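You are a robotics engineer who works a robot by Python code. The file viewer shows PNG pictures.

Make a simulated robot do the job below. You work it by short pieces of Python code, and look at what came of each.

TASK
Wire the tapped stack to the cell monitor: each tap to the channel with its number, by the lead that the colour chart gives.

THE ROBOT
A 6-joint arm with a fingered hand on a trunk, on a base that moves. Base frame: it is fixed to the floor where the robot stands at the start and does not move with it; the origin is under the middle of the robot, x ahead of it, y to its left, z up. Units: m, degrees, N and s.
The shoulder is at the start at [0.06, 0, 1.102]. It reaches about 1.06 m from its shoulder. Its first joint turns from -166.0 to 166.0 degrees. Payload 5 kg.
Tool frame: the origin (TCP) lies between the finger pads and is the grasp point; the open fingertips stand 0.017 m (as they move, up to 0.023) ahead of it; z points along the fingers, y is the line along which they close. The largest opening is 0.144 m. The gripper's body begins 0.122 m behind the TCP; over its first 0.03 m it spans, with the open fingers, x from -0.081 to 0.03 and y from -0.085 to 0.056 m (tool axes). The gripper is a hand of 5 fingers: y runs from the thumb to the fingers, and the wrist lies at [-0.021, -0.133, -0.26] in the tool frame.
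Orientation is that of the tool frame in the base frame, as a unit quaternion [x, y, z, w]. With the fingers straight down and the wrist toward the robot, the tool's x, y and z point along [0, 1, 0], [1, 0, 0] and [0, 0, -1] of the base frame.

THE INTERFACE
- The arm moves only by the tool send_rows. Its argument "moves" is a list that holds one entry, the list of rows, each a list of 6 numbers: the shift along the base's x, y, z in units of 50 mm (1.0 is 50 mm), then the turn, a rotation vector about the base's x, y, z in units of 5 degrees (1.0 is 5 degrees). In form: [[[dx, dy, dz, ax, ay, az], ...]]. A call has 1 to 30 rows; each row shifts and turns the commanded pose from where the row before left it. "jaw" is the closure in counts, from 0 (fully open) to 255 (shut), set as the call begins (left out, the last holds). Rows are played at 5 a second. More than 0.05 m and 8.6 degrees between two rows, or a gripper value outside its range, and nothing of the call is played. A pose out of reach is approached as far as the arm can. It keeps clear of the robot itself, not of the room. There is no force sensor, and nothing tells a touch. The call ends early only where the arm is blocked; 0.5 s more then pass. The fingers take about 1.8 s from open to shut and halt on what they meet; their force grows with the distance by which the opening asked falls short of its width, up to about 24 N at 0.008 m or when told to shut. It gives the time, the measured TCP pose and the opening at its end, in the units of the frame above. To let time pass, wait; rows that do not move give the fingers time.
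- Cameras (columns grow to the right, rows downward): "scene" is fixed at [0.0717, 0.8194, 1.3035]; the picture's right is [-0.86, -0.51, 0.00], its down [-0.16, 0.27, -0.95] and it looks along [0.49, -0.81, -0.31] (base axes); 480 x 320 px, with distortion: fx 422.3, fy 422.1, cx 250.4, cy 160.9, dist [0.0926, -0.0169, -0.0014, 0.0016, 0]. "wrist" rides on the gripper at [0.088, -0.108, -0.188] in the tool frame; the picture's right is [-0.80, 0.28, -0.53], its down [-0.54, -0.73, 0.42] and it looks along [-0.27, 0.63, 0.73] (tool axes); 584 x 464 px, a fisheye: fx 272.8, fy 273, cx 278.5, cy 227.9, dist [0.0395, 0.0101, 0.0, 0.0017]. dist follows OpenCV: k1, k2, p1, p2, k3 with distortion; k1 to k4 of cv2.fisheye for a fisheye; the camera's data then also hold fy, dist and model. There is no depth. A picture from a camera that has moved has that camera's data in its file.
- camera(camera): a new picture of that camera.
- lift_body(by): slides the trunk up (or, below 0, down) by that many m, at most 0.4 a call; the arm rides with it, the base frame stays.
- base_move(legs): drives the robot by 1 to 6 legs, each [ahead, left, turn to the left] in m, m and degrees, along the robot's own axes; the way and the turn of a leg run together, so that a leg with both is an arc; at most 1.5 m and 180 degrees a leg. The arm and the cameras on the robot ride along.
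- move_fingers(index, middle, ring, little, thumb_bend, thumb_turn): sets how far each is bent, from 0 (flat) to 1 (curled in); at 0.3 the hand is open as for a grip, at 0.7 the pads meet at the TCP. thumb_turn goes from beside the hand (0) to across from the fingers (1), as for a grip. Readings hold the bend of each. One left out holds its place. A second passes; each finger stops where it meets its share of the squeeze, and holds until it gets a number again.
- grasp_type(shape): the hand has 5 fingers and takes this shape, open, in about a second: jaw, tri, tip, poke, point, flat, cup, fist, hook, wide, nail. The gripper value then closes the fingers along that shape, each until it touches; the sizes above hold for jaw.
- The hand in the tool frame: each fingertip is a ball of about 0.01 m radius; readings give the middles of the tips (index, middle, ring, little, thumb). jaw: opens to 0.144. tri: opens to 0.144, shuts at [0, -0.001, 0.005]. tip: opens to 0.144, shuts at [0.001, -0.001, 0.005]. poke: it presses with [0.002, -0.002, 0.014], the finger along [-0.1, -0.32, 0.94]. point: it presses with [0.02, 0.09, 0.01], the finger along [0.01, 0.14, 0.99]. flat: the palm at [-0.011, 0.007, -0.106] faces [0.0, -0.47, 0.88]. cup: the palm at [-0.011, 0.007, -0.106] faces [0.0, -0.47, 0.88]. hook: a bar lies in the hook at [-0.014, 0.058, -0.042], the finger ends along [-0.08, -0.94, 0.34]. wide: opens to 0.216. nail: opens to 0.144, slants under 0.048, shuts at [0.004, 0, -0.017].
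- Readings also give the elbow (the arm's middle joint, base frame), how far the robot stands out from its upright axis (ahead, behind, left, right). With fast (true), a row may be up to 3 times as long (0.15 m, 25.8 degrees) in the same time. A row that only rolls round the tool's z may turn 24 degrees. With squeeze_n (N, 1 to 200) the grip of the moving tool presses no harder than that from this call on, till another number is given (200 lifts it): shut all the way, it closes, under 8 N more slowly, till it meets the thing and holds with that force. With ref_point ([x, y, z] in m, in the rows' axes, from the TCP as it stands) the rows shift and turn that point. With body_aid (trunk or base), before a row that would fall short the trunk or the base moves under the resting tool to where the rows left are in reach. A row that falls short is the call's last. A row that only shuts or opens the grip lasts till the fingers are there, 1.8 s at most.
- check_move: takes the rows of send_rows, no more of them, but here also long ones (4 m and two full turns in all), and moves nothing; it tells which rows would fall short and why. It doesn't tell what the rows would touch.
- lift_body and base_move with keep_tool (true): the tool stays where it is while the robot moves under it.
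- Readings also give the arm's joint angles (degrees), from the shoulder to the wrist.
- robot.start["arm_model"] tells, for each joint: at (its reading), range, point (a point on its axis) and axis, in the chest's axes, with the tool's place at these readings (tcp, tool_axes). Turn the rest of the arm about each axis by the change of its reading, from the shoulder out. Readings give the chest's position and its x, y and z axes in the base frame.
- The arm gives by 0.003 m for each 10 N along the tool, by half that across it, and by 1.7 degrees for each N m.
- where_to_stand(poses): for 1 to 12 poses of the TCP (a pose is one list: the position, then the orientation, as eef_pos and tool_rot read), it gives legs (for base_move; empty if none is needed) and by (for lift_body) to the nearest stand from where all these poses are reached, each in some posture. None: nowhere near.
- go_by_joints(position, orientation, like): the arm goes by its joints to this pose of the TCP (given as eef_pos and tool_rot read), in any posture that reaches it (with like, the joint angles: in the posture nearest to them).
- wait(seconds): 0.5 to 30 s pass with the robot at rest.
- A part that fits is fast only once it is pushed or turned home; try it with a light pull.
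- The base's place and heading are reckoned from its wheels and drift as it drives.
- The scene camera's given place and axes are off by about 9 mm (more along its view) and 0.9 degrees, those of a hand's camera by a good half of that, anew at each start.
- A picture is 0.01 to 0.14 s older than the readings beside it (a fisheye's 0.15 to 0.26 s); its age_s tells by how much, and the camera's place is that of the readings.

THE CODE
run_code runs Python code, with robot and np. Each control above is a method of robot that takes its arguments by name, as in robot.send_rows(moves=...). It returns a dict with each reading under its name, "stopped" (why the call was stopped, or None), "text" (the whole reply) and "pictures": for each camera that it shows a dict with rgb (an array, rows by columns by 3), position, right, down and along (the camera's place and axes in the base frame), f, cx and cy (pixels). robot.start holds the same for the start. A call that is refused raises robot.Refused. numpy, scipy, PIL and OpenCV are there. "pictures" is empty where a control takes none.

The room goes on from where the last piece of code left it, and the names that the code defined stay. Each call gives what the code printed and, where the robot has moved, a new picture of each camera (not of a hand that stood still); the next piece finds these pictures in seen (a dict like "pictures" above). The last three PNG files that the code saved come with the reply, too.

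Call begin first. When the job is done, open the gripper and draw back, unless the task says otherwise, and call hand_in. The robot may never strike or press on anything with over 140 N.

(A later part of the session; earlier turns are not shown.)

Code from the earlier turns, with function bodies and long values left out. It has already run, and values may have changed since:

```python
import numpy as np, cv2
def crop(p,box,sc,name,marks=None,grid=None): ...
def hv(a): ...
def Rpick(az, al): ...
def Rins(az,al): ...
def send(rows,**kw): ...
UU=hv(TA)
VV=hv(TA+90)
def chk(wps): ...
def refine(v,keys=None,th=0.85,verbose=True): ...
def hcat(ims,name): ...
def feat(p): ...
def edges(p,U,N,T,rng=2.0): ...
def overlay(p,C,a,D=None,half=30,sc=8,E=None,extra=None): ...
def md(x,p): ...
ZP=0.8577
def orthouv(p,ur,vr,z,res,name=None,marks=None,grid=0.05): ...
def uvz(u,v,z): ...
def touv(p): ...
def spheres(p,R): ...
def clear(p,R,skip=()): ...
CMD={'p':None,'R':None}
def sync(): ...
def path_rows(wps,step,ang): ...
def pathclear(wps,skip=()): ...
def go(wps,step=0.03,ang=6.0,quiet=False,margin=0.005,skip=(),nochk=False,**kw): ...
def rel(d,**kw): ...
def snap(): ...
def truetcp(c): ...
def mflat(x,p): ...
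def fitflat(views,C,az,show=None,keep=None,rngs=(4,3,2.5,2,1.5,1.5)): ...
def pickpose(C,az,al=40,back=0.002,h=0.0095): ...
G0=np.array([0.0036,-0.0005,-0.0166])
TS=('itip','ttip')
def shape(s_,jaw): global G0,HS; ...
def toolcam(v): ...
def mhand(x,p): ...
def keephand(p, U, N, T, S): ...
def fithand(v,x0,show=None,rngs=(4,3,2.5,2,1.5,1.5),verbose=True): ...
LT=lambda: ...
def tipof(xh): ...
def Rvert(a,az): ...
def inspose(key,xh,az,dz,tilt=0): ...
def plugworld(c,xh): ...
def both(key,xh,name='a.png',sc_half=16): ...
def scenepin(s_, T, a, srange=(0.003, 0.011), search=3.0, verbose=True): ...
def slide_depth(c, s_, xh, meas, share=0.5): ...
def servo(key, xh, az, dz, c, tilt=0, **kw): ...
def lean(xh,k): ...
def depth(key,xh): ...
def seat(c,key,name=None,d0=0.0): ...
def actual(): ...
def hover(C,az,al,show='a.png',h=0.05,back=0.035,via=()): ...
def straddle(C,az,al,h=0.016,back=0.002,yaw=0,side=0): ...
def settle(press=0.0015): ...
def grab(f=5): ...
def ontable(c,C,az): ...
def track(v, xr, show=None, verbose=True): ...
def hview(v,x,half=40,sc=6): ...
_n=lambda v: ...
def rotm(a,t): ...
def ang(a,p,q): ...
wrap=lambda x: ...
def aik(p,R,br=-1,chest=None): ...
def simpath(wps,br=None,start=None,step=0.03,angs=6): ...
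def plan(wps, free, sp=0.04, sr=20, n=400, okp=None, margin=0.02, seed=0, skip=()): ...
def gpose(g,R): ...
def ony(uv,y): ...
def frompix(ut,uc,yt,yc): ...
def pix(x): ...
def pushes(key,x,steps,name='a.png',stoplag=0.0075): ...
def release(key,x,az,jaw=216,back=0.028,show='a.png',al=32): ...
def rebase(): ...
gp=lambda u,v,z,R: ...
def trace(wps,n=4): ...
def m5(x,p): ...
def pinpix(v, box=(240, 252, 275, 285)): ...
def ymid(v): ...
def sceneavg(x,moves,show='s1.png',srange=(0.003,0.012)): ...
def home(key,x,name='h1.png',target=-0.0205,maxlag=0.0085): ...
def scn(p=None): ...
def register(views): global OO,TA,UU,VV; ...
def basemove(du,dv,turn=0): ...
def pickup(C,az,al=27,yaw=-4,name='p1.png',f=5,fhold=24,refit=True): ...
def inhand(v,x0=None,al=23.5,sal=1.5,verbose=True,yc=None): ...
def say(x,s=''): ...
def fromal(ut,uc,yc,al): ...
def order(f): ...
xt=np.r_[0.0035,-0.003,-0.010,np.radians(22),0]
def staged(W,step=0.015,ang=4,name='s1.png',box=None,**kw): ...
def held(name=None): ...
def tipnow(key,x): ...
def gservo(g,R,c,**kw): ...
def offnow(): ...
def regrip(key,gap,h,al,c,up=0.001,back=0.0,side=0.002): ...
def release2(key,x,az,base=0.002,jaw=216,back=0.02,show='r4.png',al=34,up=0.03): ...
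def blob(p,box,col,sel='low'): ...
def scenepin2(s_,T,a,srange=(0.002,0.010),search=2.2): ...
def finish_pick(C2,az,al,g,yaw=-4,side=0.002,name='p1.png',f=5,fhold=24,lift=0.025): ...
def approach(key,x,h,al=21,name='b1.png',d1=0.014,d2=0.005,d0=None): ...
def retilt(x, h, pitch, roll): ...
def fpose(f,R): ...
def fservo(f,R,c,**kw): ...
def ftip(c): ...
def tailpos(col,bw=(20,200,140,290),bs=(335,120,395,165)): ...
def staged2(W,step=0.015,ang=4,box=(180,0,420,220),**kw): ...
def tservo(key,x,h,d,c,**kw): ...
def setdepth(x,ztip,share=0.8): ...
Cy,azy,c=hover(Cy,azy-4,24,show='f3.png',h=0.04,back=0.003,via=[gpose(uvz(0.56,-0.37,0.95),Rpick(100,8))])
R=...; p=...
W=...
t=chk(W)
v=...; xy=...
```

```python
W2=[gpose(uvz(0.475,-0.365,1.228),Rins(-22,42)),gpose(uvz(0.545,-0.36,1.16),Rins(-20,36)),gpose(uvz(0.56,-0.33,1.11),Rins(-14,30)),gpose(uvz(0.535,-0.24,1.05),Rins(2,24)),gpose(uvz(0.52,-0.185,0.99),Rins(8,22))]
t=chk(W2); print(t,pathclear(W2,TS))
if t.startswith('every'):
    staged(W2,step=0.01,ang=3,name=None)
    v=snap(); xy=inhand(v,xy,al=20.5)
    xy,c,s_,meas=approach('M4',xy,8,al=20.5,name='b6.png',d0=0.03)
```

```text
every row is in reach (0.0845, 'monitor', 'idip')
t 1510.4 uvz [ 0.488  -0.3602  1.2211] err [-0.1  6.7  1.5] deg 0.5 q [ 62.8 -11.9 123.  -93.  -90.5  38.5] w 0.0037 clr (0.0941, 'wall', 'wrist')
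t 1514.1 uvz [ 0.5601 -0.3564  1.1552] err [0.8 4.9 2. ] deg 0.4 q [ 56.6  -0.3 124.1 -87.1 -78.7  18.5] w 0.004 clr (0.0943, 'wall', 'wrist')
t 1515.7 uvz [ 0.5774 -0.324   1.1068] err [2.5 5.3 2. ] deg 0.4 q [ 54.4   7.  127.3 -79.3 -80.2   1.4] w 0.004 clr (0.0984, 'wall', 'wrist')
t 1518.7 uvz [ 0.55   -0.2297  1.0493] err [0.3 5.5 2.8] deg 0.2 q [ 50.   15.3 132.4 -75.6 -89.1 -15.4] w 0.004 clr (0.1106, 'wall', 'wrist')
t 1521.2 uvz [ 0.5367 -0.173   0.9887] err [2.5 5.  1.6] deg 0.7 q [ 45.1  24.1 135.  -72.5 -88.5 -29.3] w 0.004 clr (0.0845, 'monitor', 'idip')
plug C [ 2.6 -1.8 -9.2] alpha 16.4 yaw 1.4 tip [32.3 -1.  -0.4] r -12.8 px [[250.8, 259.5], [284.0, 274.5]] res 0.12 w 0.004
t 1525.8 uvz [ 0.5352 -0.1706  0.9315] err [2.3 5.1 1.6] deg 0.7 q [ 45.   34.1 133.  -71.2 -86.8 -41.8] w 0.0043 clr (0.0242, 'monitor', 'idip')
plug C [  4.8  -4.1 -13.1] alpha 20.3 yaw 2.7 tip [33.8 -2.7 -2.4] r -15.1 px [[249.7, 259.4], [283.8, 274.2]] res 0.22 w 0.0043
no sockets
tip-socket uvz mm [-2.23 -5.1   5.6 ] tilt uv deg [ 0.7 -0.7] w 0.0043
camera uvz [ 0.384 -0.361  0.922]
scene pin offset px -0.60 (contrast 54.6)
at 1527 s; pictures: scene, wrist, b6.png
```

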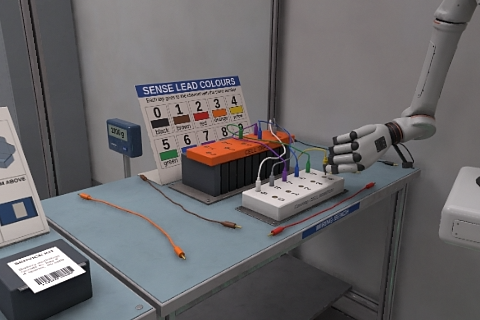

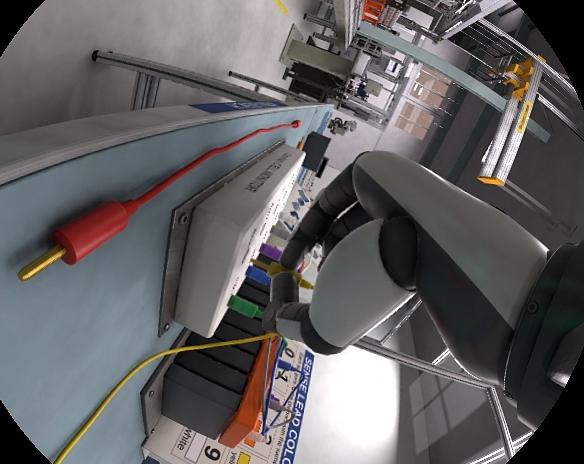

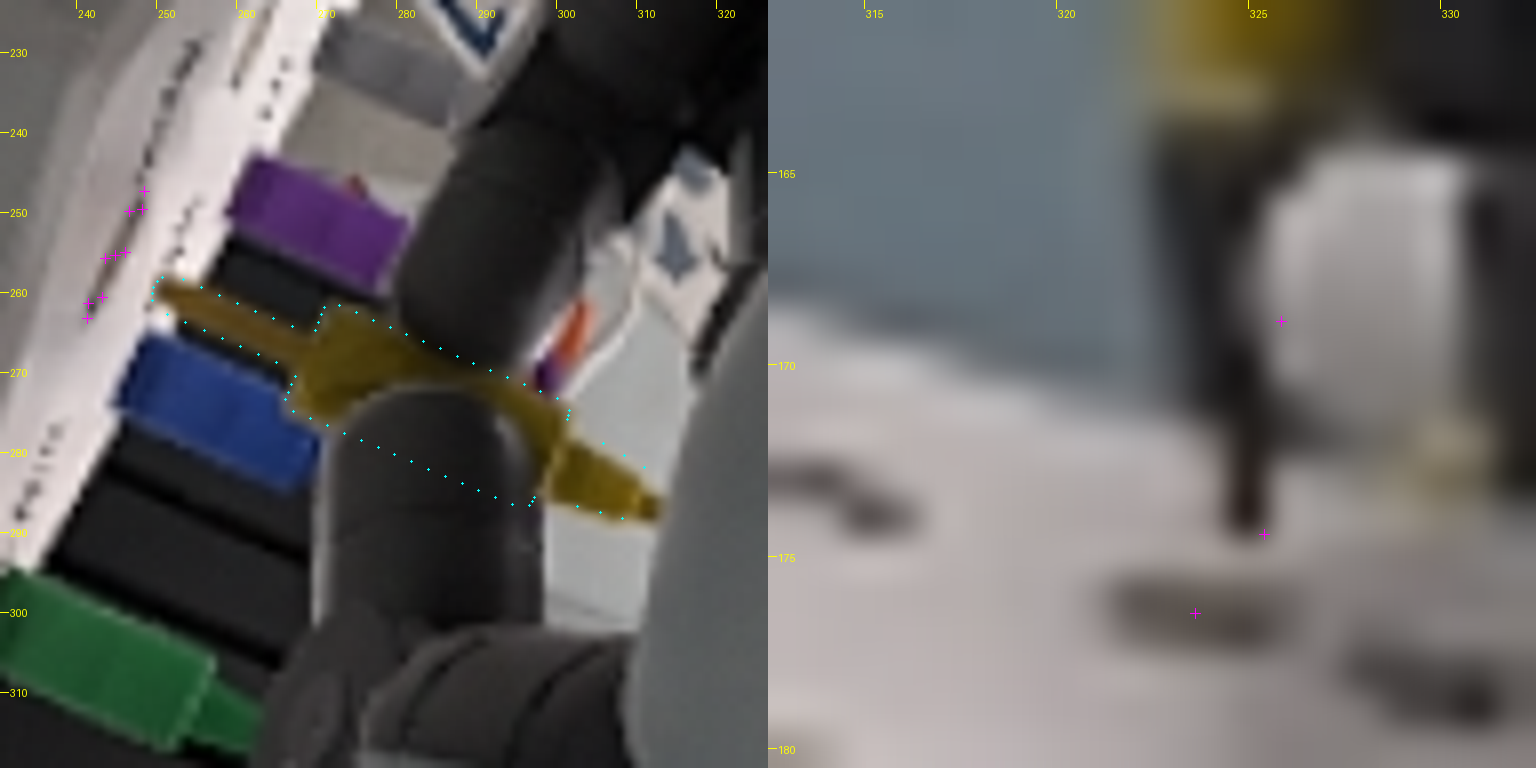

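```python
xy=slide_depth(c,s_,xy,meas,share=0.9)
servo('M4',xy,8,0.003,c,step=0.004,skip=TS,margin=-0.004)
c,s_=both('M4',xy,'b7.png',sc_half=10); T,a=plugworld(c,xy); meas=scenepin2(s_,T,a,(0.001,0.006))
```

```text
depth shift 1.8 mm -> C [  4.4  -3.3 -11.7] alpha 20.6 yaw 2.8 tip [33.4 -1.8 -0.9]
t 1527.9 uvz [ 0.5355 -0.1678  0.9291] err [0.9 4.8 1.7] deg 0.5 q [ 44.4  34.2 132.7 -71.2 -86.4 -40.5] w 0.004 clr (0.0225, 'monitor', 'idip')
no sockets
tip-socket uvz mm [-1.57  1.39  3.46] tilt uv deg [-0.2 -0. ] w 0.004
scene pin offset px -0.00 (contrast 33.4)
at 1528 s; pictures: scene, wrist, b7.png
```

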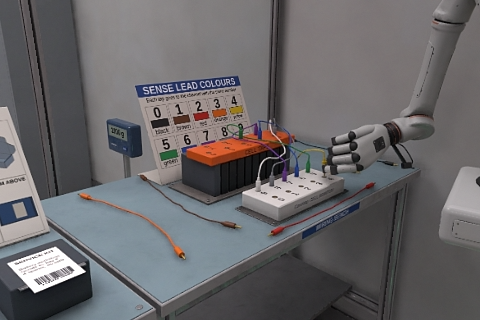

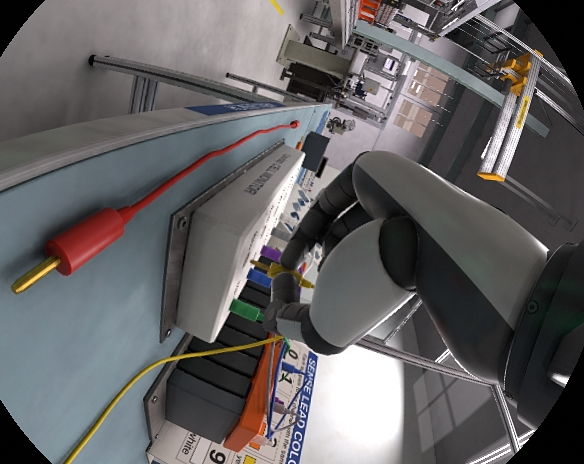

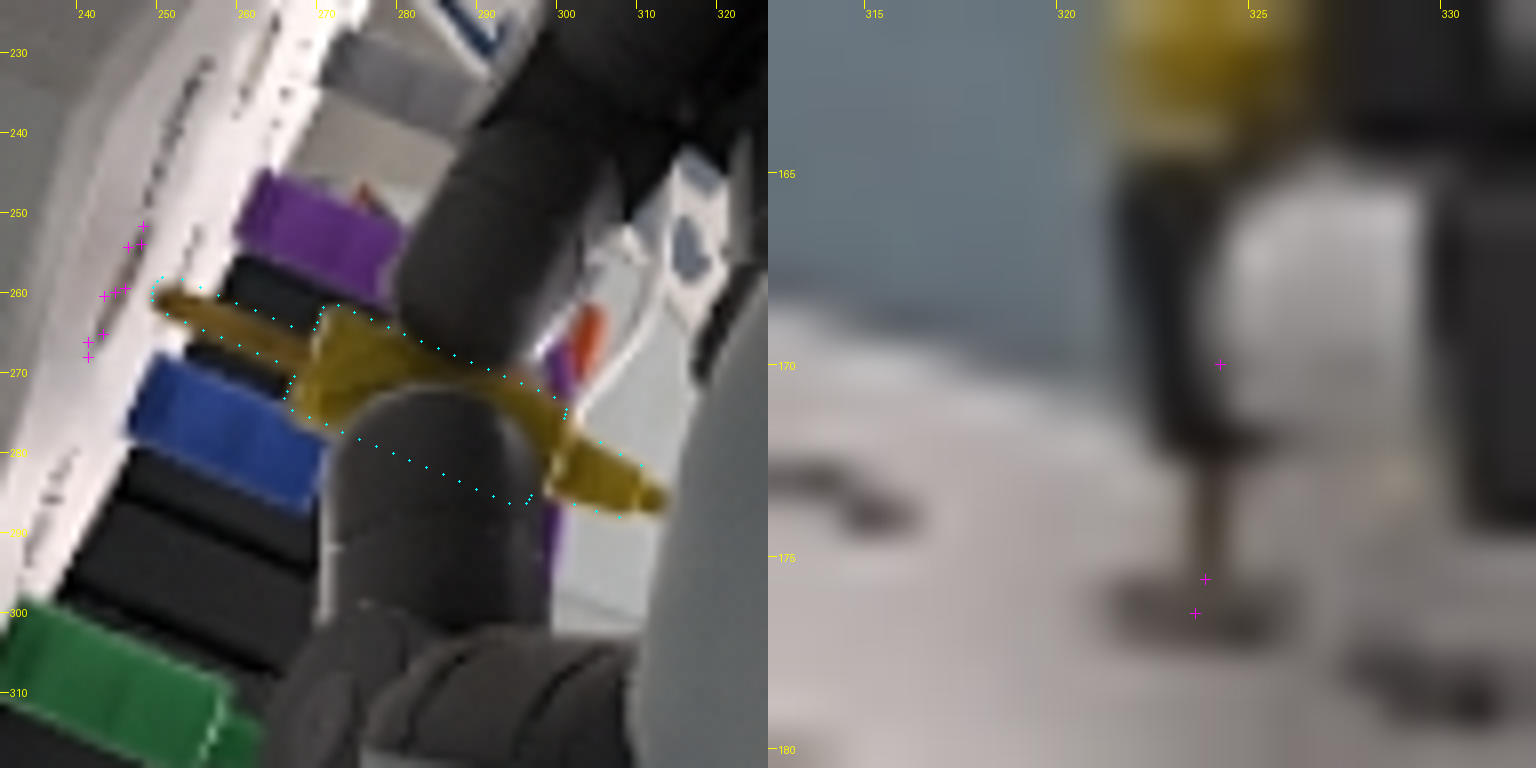

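```python
rel(UU*0.0008,skip=TS,margin=-0.004,quiet=True)
z=pushes('M4',xy,[.004,.003,.002],'q1.png',stoplag=0.007)
if z<-0.0035: z=home('M4',xy,'h6.png',maxlag=0.0105)
```

```text
cmd [-0.5 -5.  -3.3] read [ 1.   1.4 -1.4] cam [0.4 1.3 0. ] 0.004
cmd [-0.5 -5.  -6.3] read [ 1.2 -0.6 -3.6] cam [ 0.3  1.  -3.5] 0.004
cmd [-0.5 -5.  -8.3] read [-0.1  1.7 -4.8] cam [-0.1  1.5 -6.9] 0.0029
cmd [ -0.5  -5.  -12.3] read [-0.1 -0.5 -8.7] cam [ 0.5 -0.  -8. ] 0.0041
cmd [ -0.5  -5.  -16.3] read [  0.   -0.9 -11.9] cam [ -0.5   0.  -10.9] 0.0047
cmd [ -0.5  -5.  -18.8] read [  0.4  -0.9 -14. ] cam [ -1.    0.8 -13. ] 0.0047
cmd [ -0.5  -5.  -21.3] read [  0.7  -1.4 -15.3] cam [ -0.9  -0.3 -15.9] 0.0046
cmd [ -0.5  -5.  -23.8] read [ -0.5  -0.4 -17.8] cam [ -0.7   0.  -18.1] 0.0047
at 1541 s; pictures: scene, wrist, q1.png, h6.png
```

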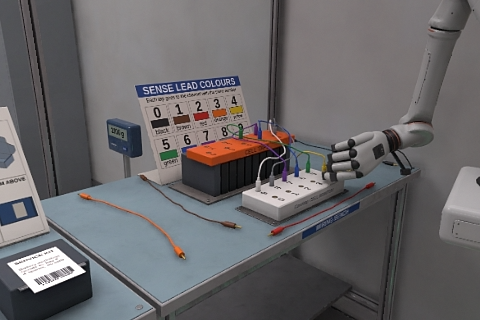

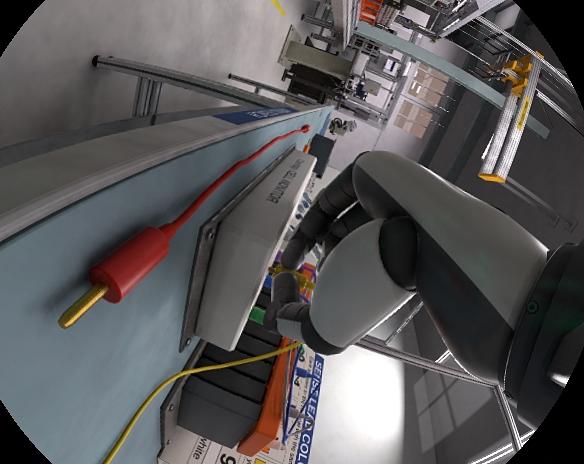

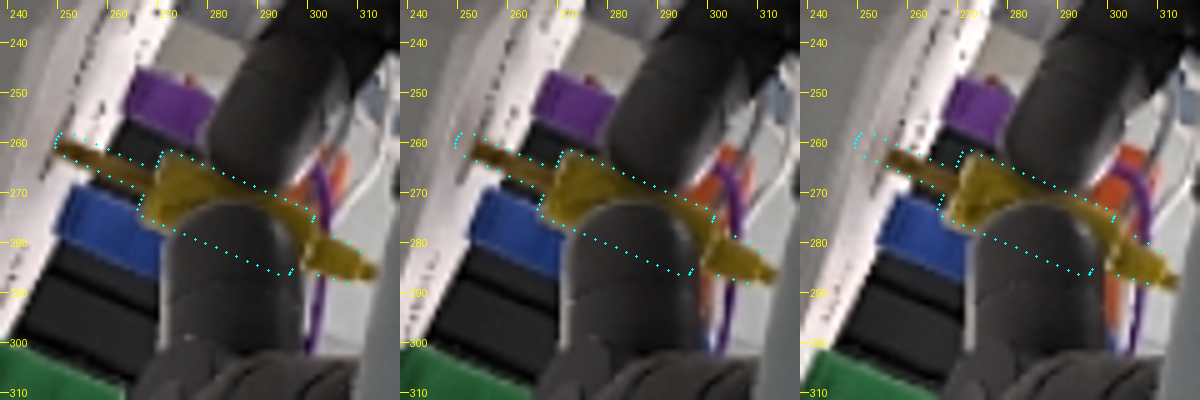

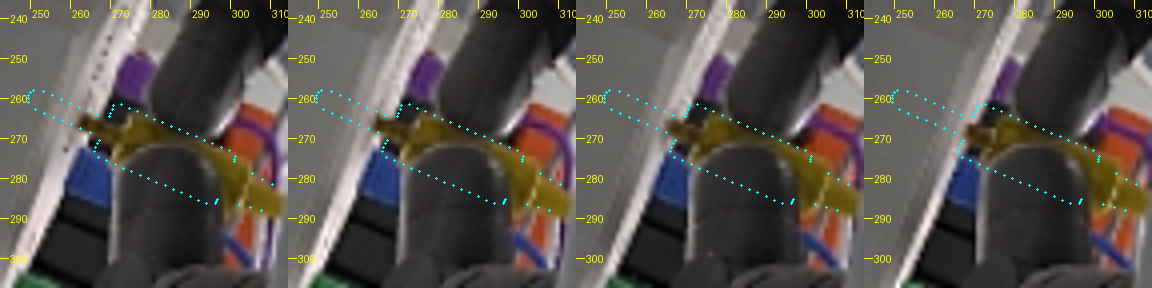

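```python
xy=retilt(xy,8,1.0,-4.0); print(clear(CMD['p']+[0,0,0.001],CMD['R'],TS)[:2])
z=pushes('M4',xy,[.002,.002,.002],'q2.png',stoplag=0.0095)
```

```text
plug C [  4.4  -3.3 -11.7] alpha 21.5 yaw -1.2 tip [33.2 -4.  -0.4] r -13.1 px [[248.7, 261.7], [283.5, 274.1]] 
[(0.0024, 'monitor', 'idip'), (0.0377, 'table', 'cam')]
cmd [ -0.5  -5.  -25.8] read [ -0.7  -2.3 -19.2] cam [ -0.8  -0.3 -19.6] 0.0048
cmd [ -0.5  -5.  -27.8] read [ -0.2  -1.9 -21. ] cam [ -1.2  -0.7 -21.2] 0.0048
cmd [ -0.5  -5.  -29.8] read [ -1.3  -0.  -24.5] cam [ -1.3  -0.9 -22. ] 0.0048
at 1546 s; pictures: scene, wrist, q2.png
```

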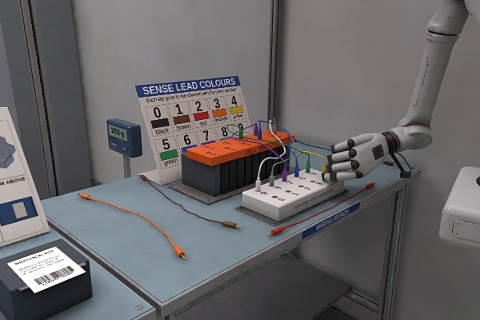

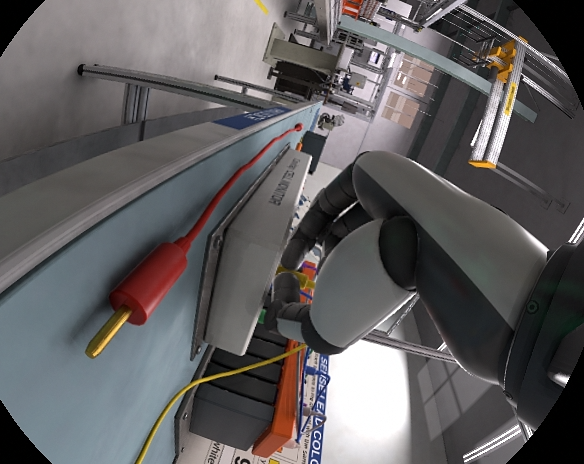

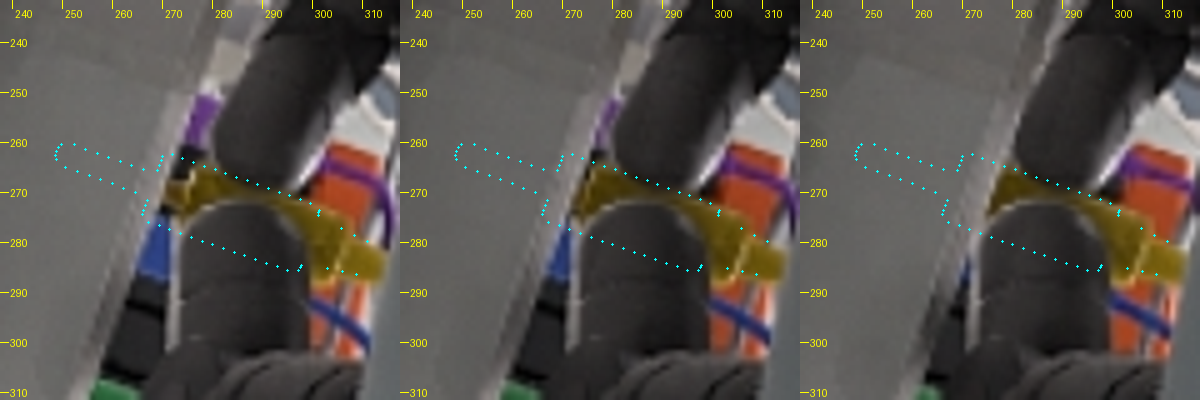

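```python
c=release2('M4',xy,8,base=0.002,show='r9.png')
```

```text
cmd [ -0.5  -5.  -29.8] read [ -1.4  -0.1 -24.3] cam [ -1.3  -0.9 -22. ] 0.0048
t 1551.9 uvz [ 0.5136 -0.176   0.9476] err [2.6 6.2 3.5] deg 0.7 q [ 43.7  23.1 135.1 -81.9 -78.5 -22.6] w 0.0235 clr (0.0273, 'monitor', 'idip')
no sockets
M4 gap mm 2.4 res 0.11
at 1552 s; pictures: scene, wrist, r9.png
```

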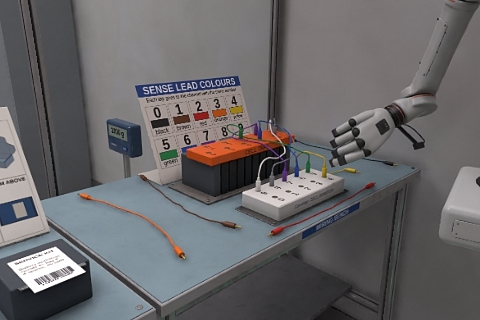

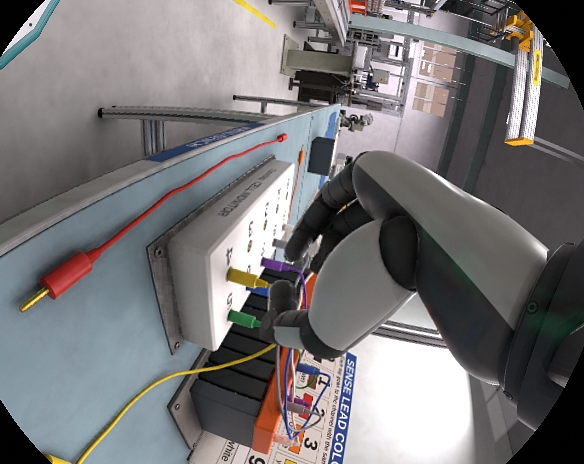

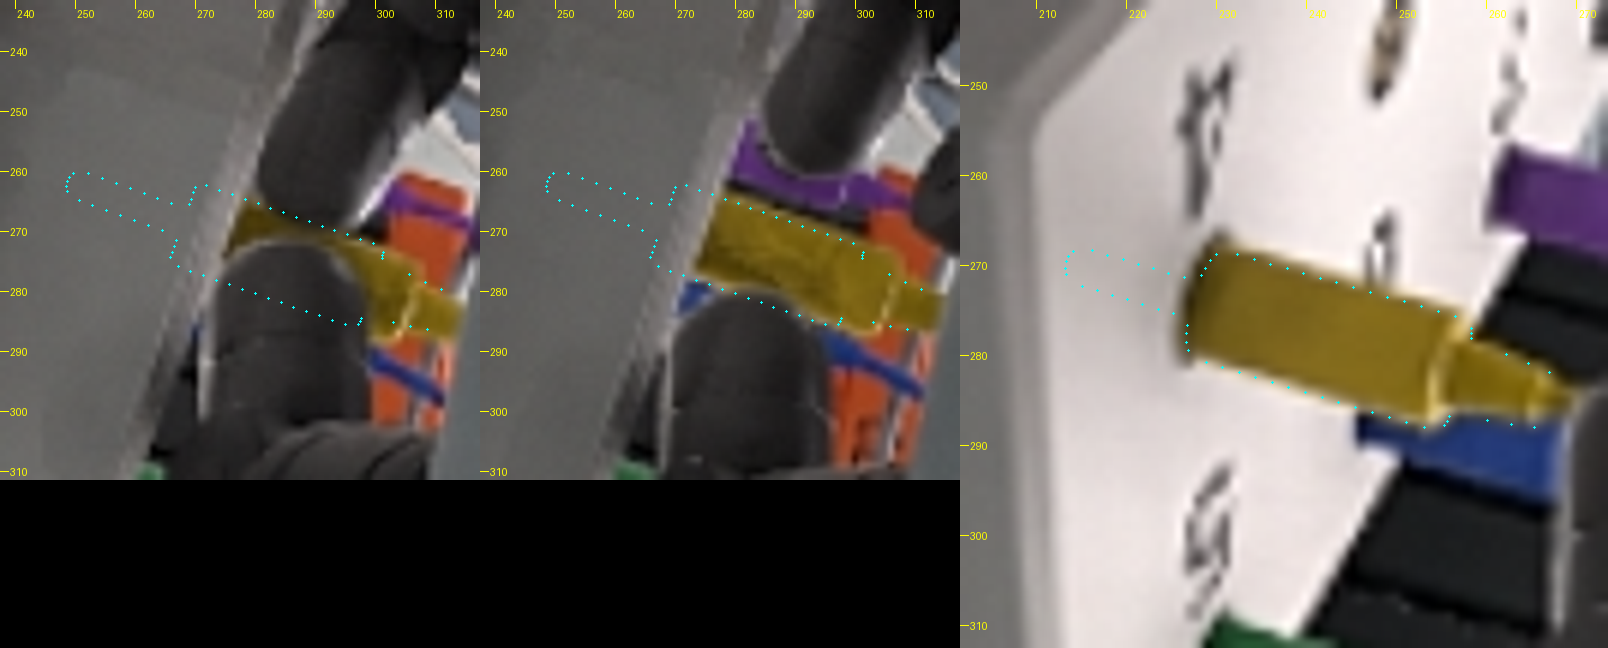

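```python
ims=[seat(c,'M4',d0=-0.001)]
g=CMD['p']+CMD['R']@G0
go([gpose(g-hv(8)*0.025+[0,0,0.0],Rins(8,26))],step=0.015,skip=TS,margin=0); c=refine(snap()); ims.append(seat(c,'M4'))
go([gpose(g-hv(8)*0.03+[0,0,0.035],Rins(8,40))],step=0.015,skip=TS,margin=0); c=refine(snap()); ims.append(seat(c,'M4'))
hcat(ims,'r10.png')
go([gpose(uvz(0.50,-0.17,1.09),Rins(0,65))],step=0.025)
v1=snap(); c1=refine(v1)
go([gpose(uvz(0.55,-0.28,1.06),Rins(0,90))],step=0.025)
v2=snap(); c2=refine(v2); s_=scn()
hcat([orthouv(c_,(0.42,0.82),(-0.5,0.0),ZP,0.0006,None,grid=0.05) for c_ in (c1,c2)],'o1.png')
```

```text
M4 gap mm 2.4 res 0.11
t 1553.2 uvz [ 0.491  -0.1849  0.9488] err [2.5 6.1 2.5] deg 0.7 q [ 49.7  26.4 138.4 -78.2 -85.4 -33.5] w 0.0235 clr (0.0503, 'monitor', 'idip')
no sockets
M4 gap mm 1.2 res 0.07
t 1555.0 uvz [ 0.485  -0.1871  0.9791] err [2.6 6.2 1.7] deg 0.9 q [ 45.2  13.5 137.1 -90.6 -78.4  -9.5] w 0.0235 clr (0.0666, 'monitor', 'idip')
refine 2 rms 0.02 [0.2 0.5 0.1] [-0.14  0.01 -0.05]
M4 gap mm -0.4 res 0.18
t 1556.8 uvz [ 0.5102 -0.1612  1.0776] err [1.7 5.8 1.1] deg 0.5 q [  30.3    2.   121.9 -109.6  -79.    49. ] w 0.0235 clr (0.0978, 'monitor', 'itip')
refine 4 rms 0.02 [0.4 0.4 0. ] [-0.13  0.18 -0.03]
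t 1558.9 uvz [ 0.5547 -0.2743  1.0452] err [2.3 4.  1.8] deg 0.5 q [  33.9   29.    88.3 -117.6 -104.6   80.2] w 0.0235 clr (0.1417, 'cover', 'lpip')
refine 4 rms 0.02 [ 0.4 -0.1  0.1] [-0.05  0.26  0.07]
at 1559 s; pictures: scene, wrist, r10.png, o1.png
```

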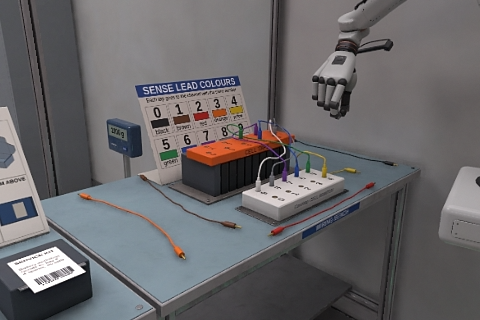

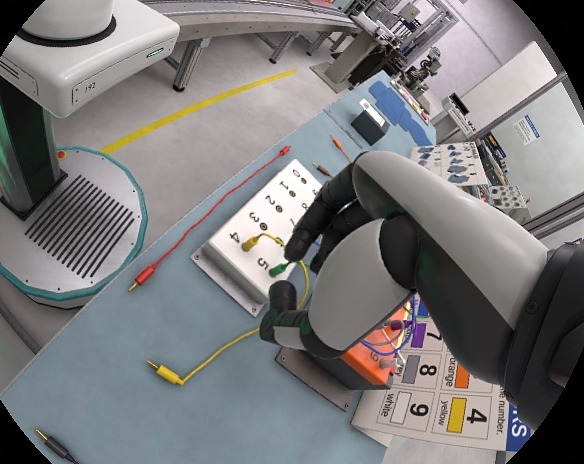

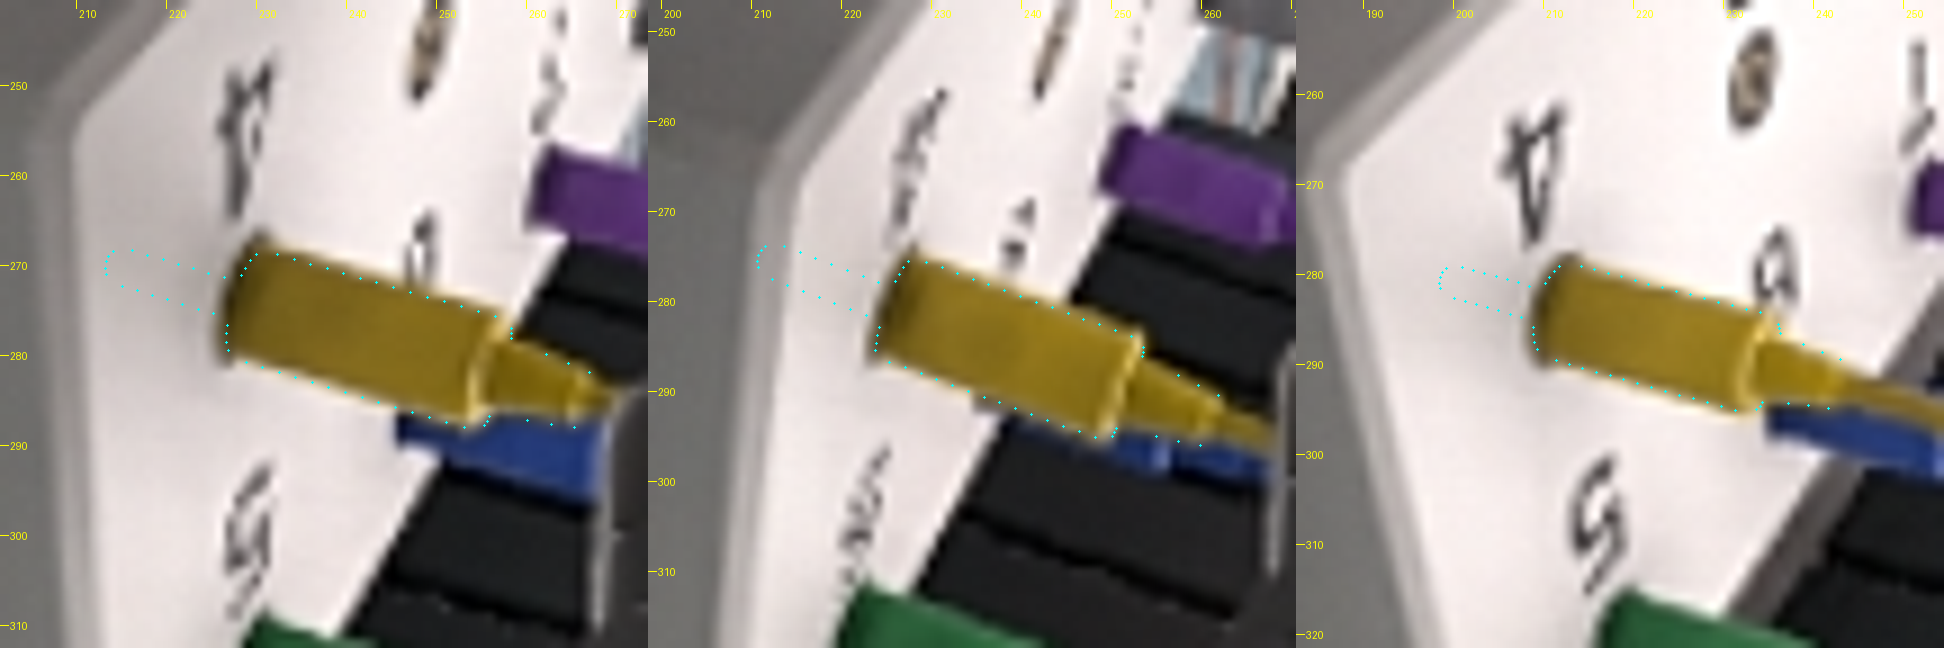

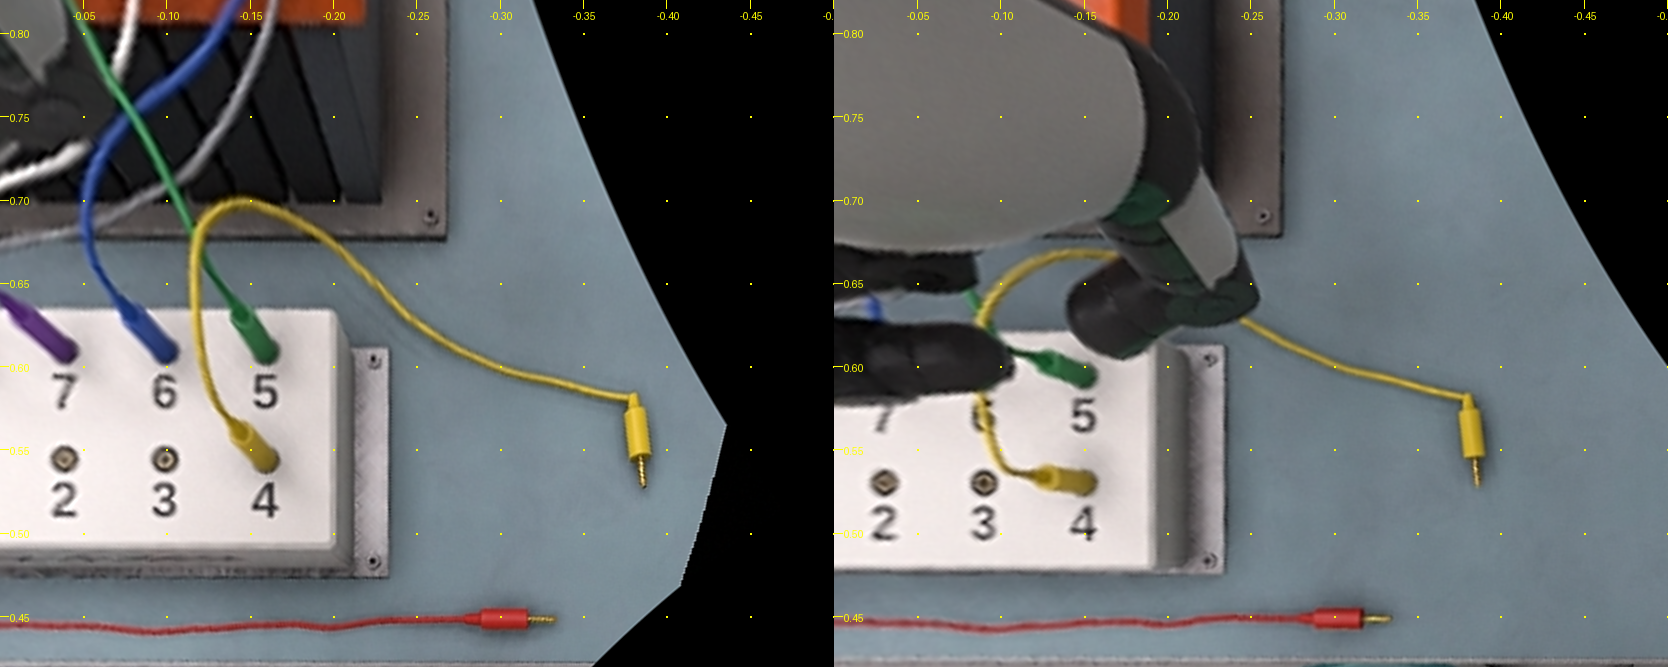

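```python
Ct,azt=fitflat([c2],uvz(0.561,-0.383,ZP),174)
Ct,azt,c=hover(Ct,azt-4,27,show=None,h=0.045,back=0.015)
xq=pickup(Ct,azt,27,name='p8.png')
WY=[gpose(uvz(0.57,-0.37,0.97),Rins(-12,100)),gpose(uvz(0.60,-0.355,1.04),Rins(-20,55)),gpose(uvz(0.64,-0.34,1.06),Rins(-40,22)),gpose(uvz(0.65,-0.31,1.065),Rins(-88,20)),gpose(uvz(0.655,-0.16,1.07),Rins(-90,21)),gpose(uvz(0.69,-0.06,1.07),Rins(-80,21)),gpose(uvz(0.725,-0.05,1.06),Rins(-55,21))]
print(chk(WY),pathclear(WY,TS)); trace(WY)
```

```text
flat fit uv [ 0.5599 -0.3823  0.8577] az 173.9 med res 0.20
t 1561.9 uvz [ 0.5754 -0.3752  0.8967] err [4.1 5.1 4.4] deg 0.6 q [  38.3   68.6   47.  -111.2 -130.8  115.5] w 0.0235 clr (0.0463, 'table', 'itip')
refine 2 rms 0.07 [ 0.2 -0.5 -0.1] [0.08 0.06 0.04]
flat fit uv [ 0.5588 -0.3835  0.8577] az 172.7 med res 0.16
straddle: G-plug along,side,height mm [-1.8  1.9 16.7]
flat fit uv [ 0.5596 -0.3834  0.8577] az 174.4 med res 0.28
G height 16.8 -> 9.8
closed 0.0079 [0.0053, 0.0128, -0.0161] [0.0042, -0.017, -0.0182]
t 1571.2 uvz [ 0.555  -0.3807  0.8676] err [2.1 5.6 1.8] deg 0.5 q [  39.8   67.6   53.1 -116.3 -122.9  109.2] w 0.0039 clr (0.013, 'table', 'rpip')
plug C [  2.   -1.9 -11. ] alpha 23.4 yaw -6.5 tip [30.3 -5.4  1.2] r -10.5 px [[250.2, 265.5], [285.7, 274.3]] res 0.21 w 0.0039
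every row is in reach (0.0445, 'table', 'tip_j')
[ 0.56 -0.38  0.9 ] [  41.   62.   59. -118. -118.  103.]
[ 0.56 -0.38  0.93] [  41.   57.   64. -119. -113.   98.]
[ 0.57 -0.37  0.95] [  41.   52.   69. -119. -110.   94.]
[ 0.57 -0.37  0.97] [  42.   47.   73. -119. -107.   89.]
[ 0.58 -0.37  0.99] [  43.   39.   84. -119.  -94.   76.]
[ 0.58 -0.36  1.01] [  45.   31.   93. -116.  -84.   62.]
[ 0.59 -0.36  1.02] [  47.   25.  102. -110.  -75.   47.]
[ 0.6  -0.35  1.04] [  48.   20.  110. -100.  -70.   31.]
[ 0.61 -0.35  1.05] [ 48.  16. 118. -91. -62.  17.]
[ 0.62 -0.35  1.05] [ 46.  14. 124. -77. -56.   0.]
[ 0.63 -0.34  1.06] [ 44.  13. 130. -58. -55. -18.]
[ 0.64 -0.34  1.06] [ 41.  14. 135. -38. -59. -34.]
[ 0.64 -0.33  1.06] [ 32.  11. 138. -13. -52. -49.]
[ 0.64 -0.32  1.06] [ 22.  11. 139.  18. -50. -66.]
[ 0.65 -0.32  1.06] [ 12.  14. 135.  48. -54. -81.]
[ 0.65 -0.31  1.06] [  5.  18. 128.  73. -61. -90.]
[ 0.65 -0.27  1.07] [  0.  19. 126.  81. -64. -92.]
[ 0.65 -0.23  1.07] [ -5.  20. 124.  88. -66. -94.]
[ 0.65 -0.2   1.07] [ -9.  22. 121.  94. -69. -95.]
[ 0.66 -0.16  1.07] [-14.  24. 118. 100. -72. -97.]
[ 0.66 -0.13  1.07] [-15.  25. 116. 100. -71. -98.]
[ 0.67 -0.11  1.07] [-17.  26. 114.  99. -71. -99.]
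[ 0.68 -0.08  1.07] [ -19.   27.  112.   99.  -70. -100.]
[ 0.69 -0.06  1.07] [ -20.   28.  110.   98.  -69. -101.]
[ 0.7  -0.06  1.07] [-18.  26. 113.  88. -63. -99.]
[ 0.71 -0.05  1.07] [-16.  25. 116.  78. -58. -97.]
[ 0.72 -0.05  1.06] [-14.  24. 119.  66. -53. -93.]
[ 0.72 -0.05  1.06] [-11.  23. 120.  53. -49. -87.]
at 1572 s; pictures: scene, wrist, p8.png
```

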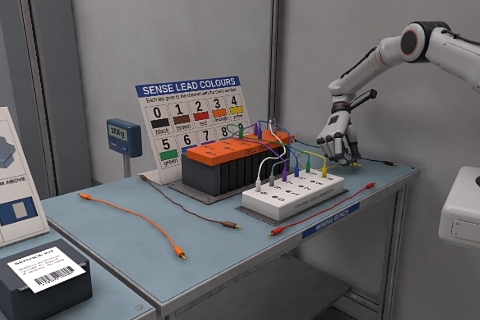

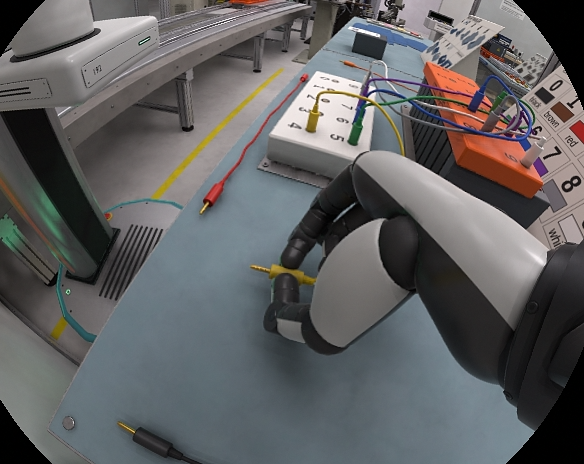

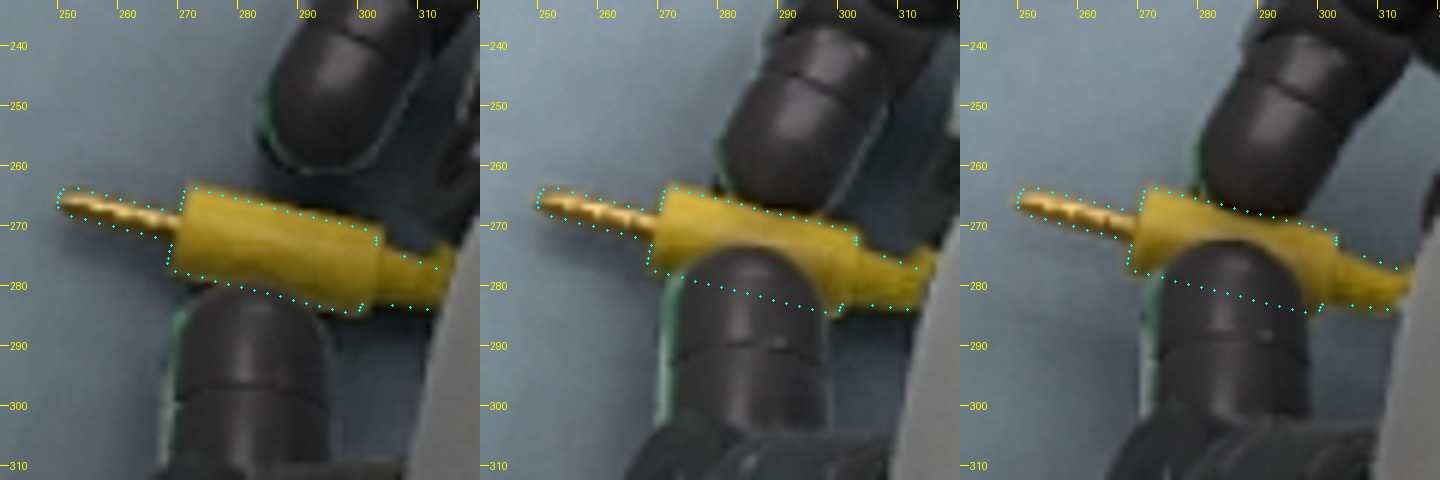

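```python
import inspect
ims=staged2(WY[:4]); hcat(ims,'y1.png')
```

```text
w 0.0042 w 0.0045 w 0.0027 w 0.0006
at 1584 s; pictures: scene, wrist, y1.png
```

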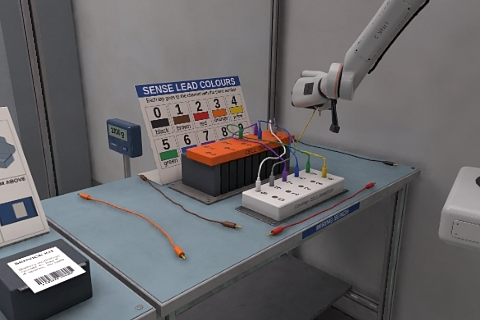

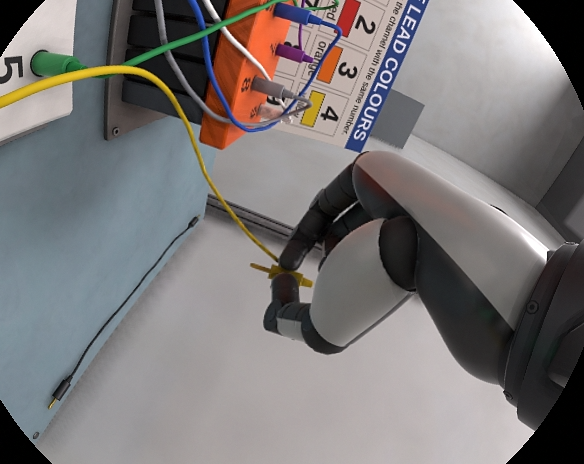

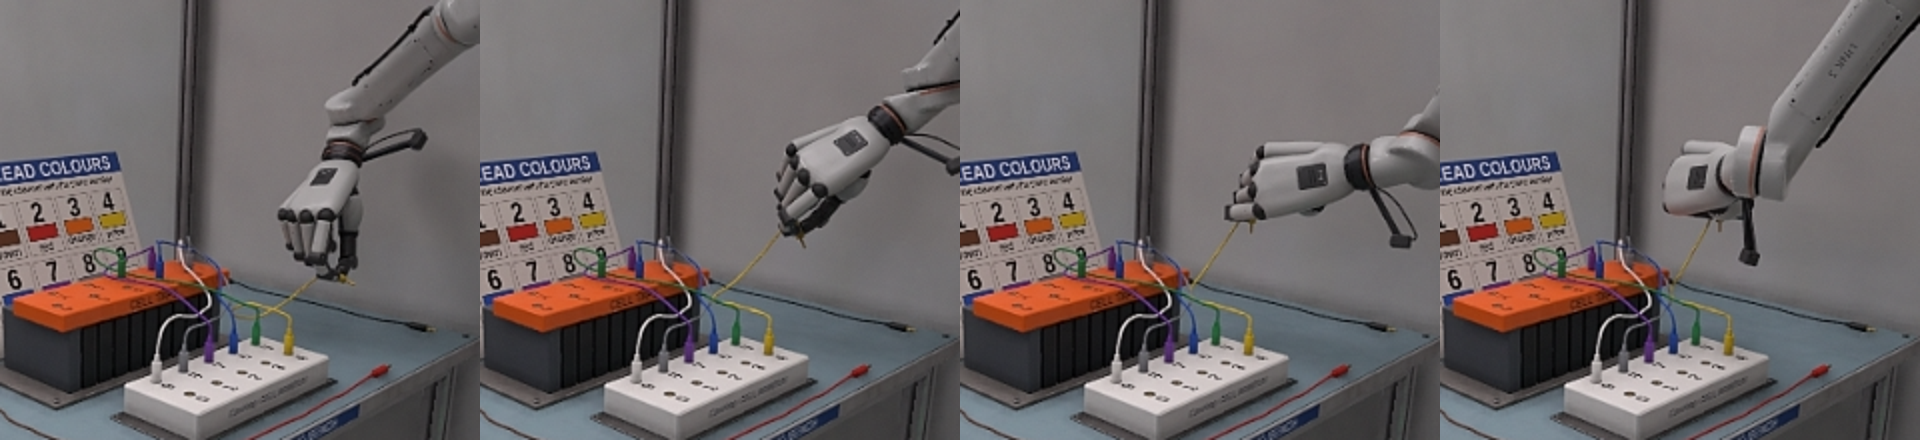

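```python
v=snap(); xq2=inhand(v,xq,al=21); 
hcat([hview(v,xq2),crop(v,(220,200,340,320),5,None),crop(scn(),(270,80,350,160),7,None)],'y2.png')
```

```text
plug C [ 1.4 -2.2 -9.2] alpha 21.1 yaw -2.8 tip [30.2 -3.7  1.9] r -9.8 px [[250.5, 264.1], [285.1, 275.6]] res 0.22 w 0.0006
at 1584 s; pictures: scene, wrist, y2.png
```

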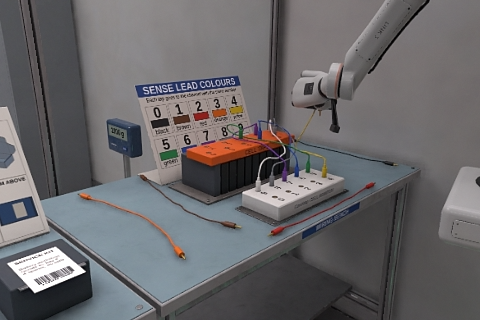

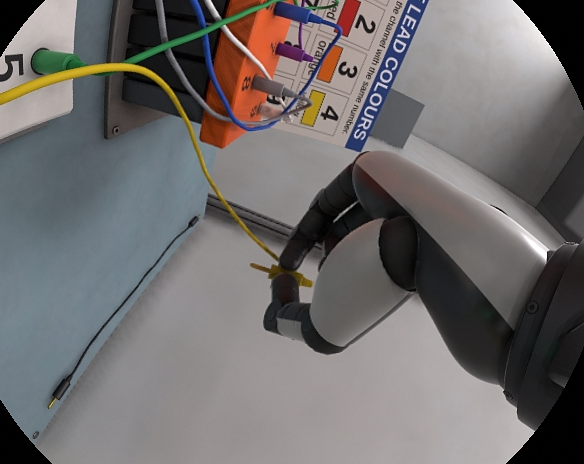

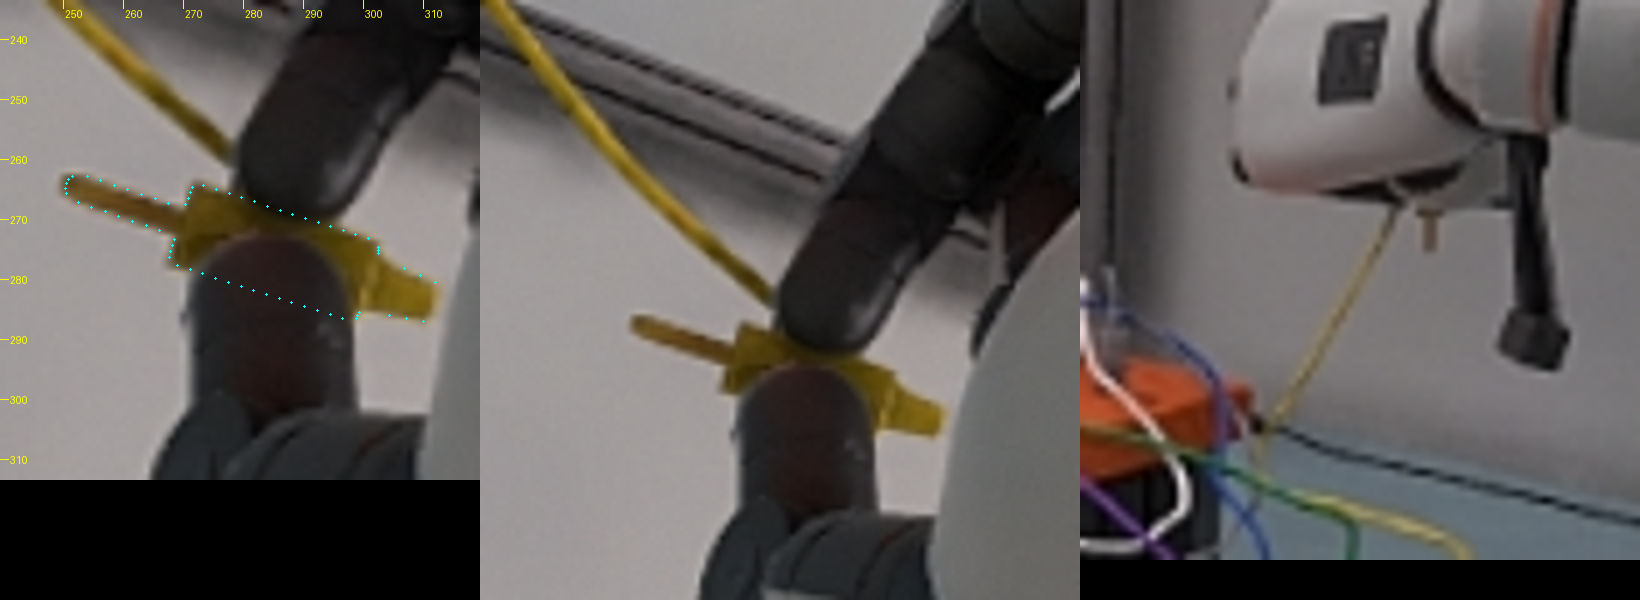

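```python
xq=xq2
ims=[]
for w in WY[4:]:
    ims+=staged2([w]); 
v=snap(); hcat(ims,'y3.png')
```

```text
w 0.0006 w 0.0005 w 0.0003
at 1592 s; pictures: scene, wrist, y3.png
```

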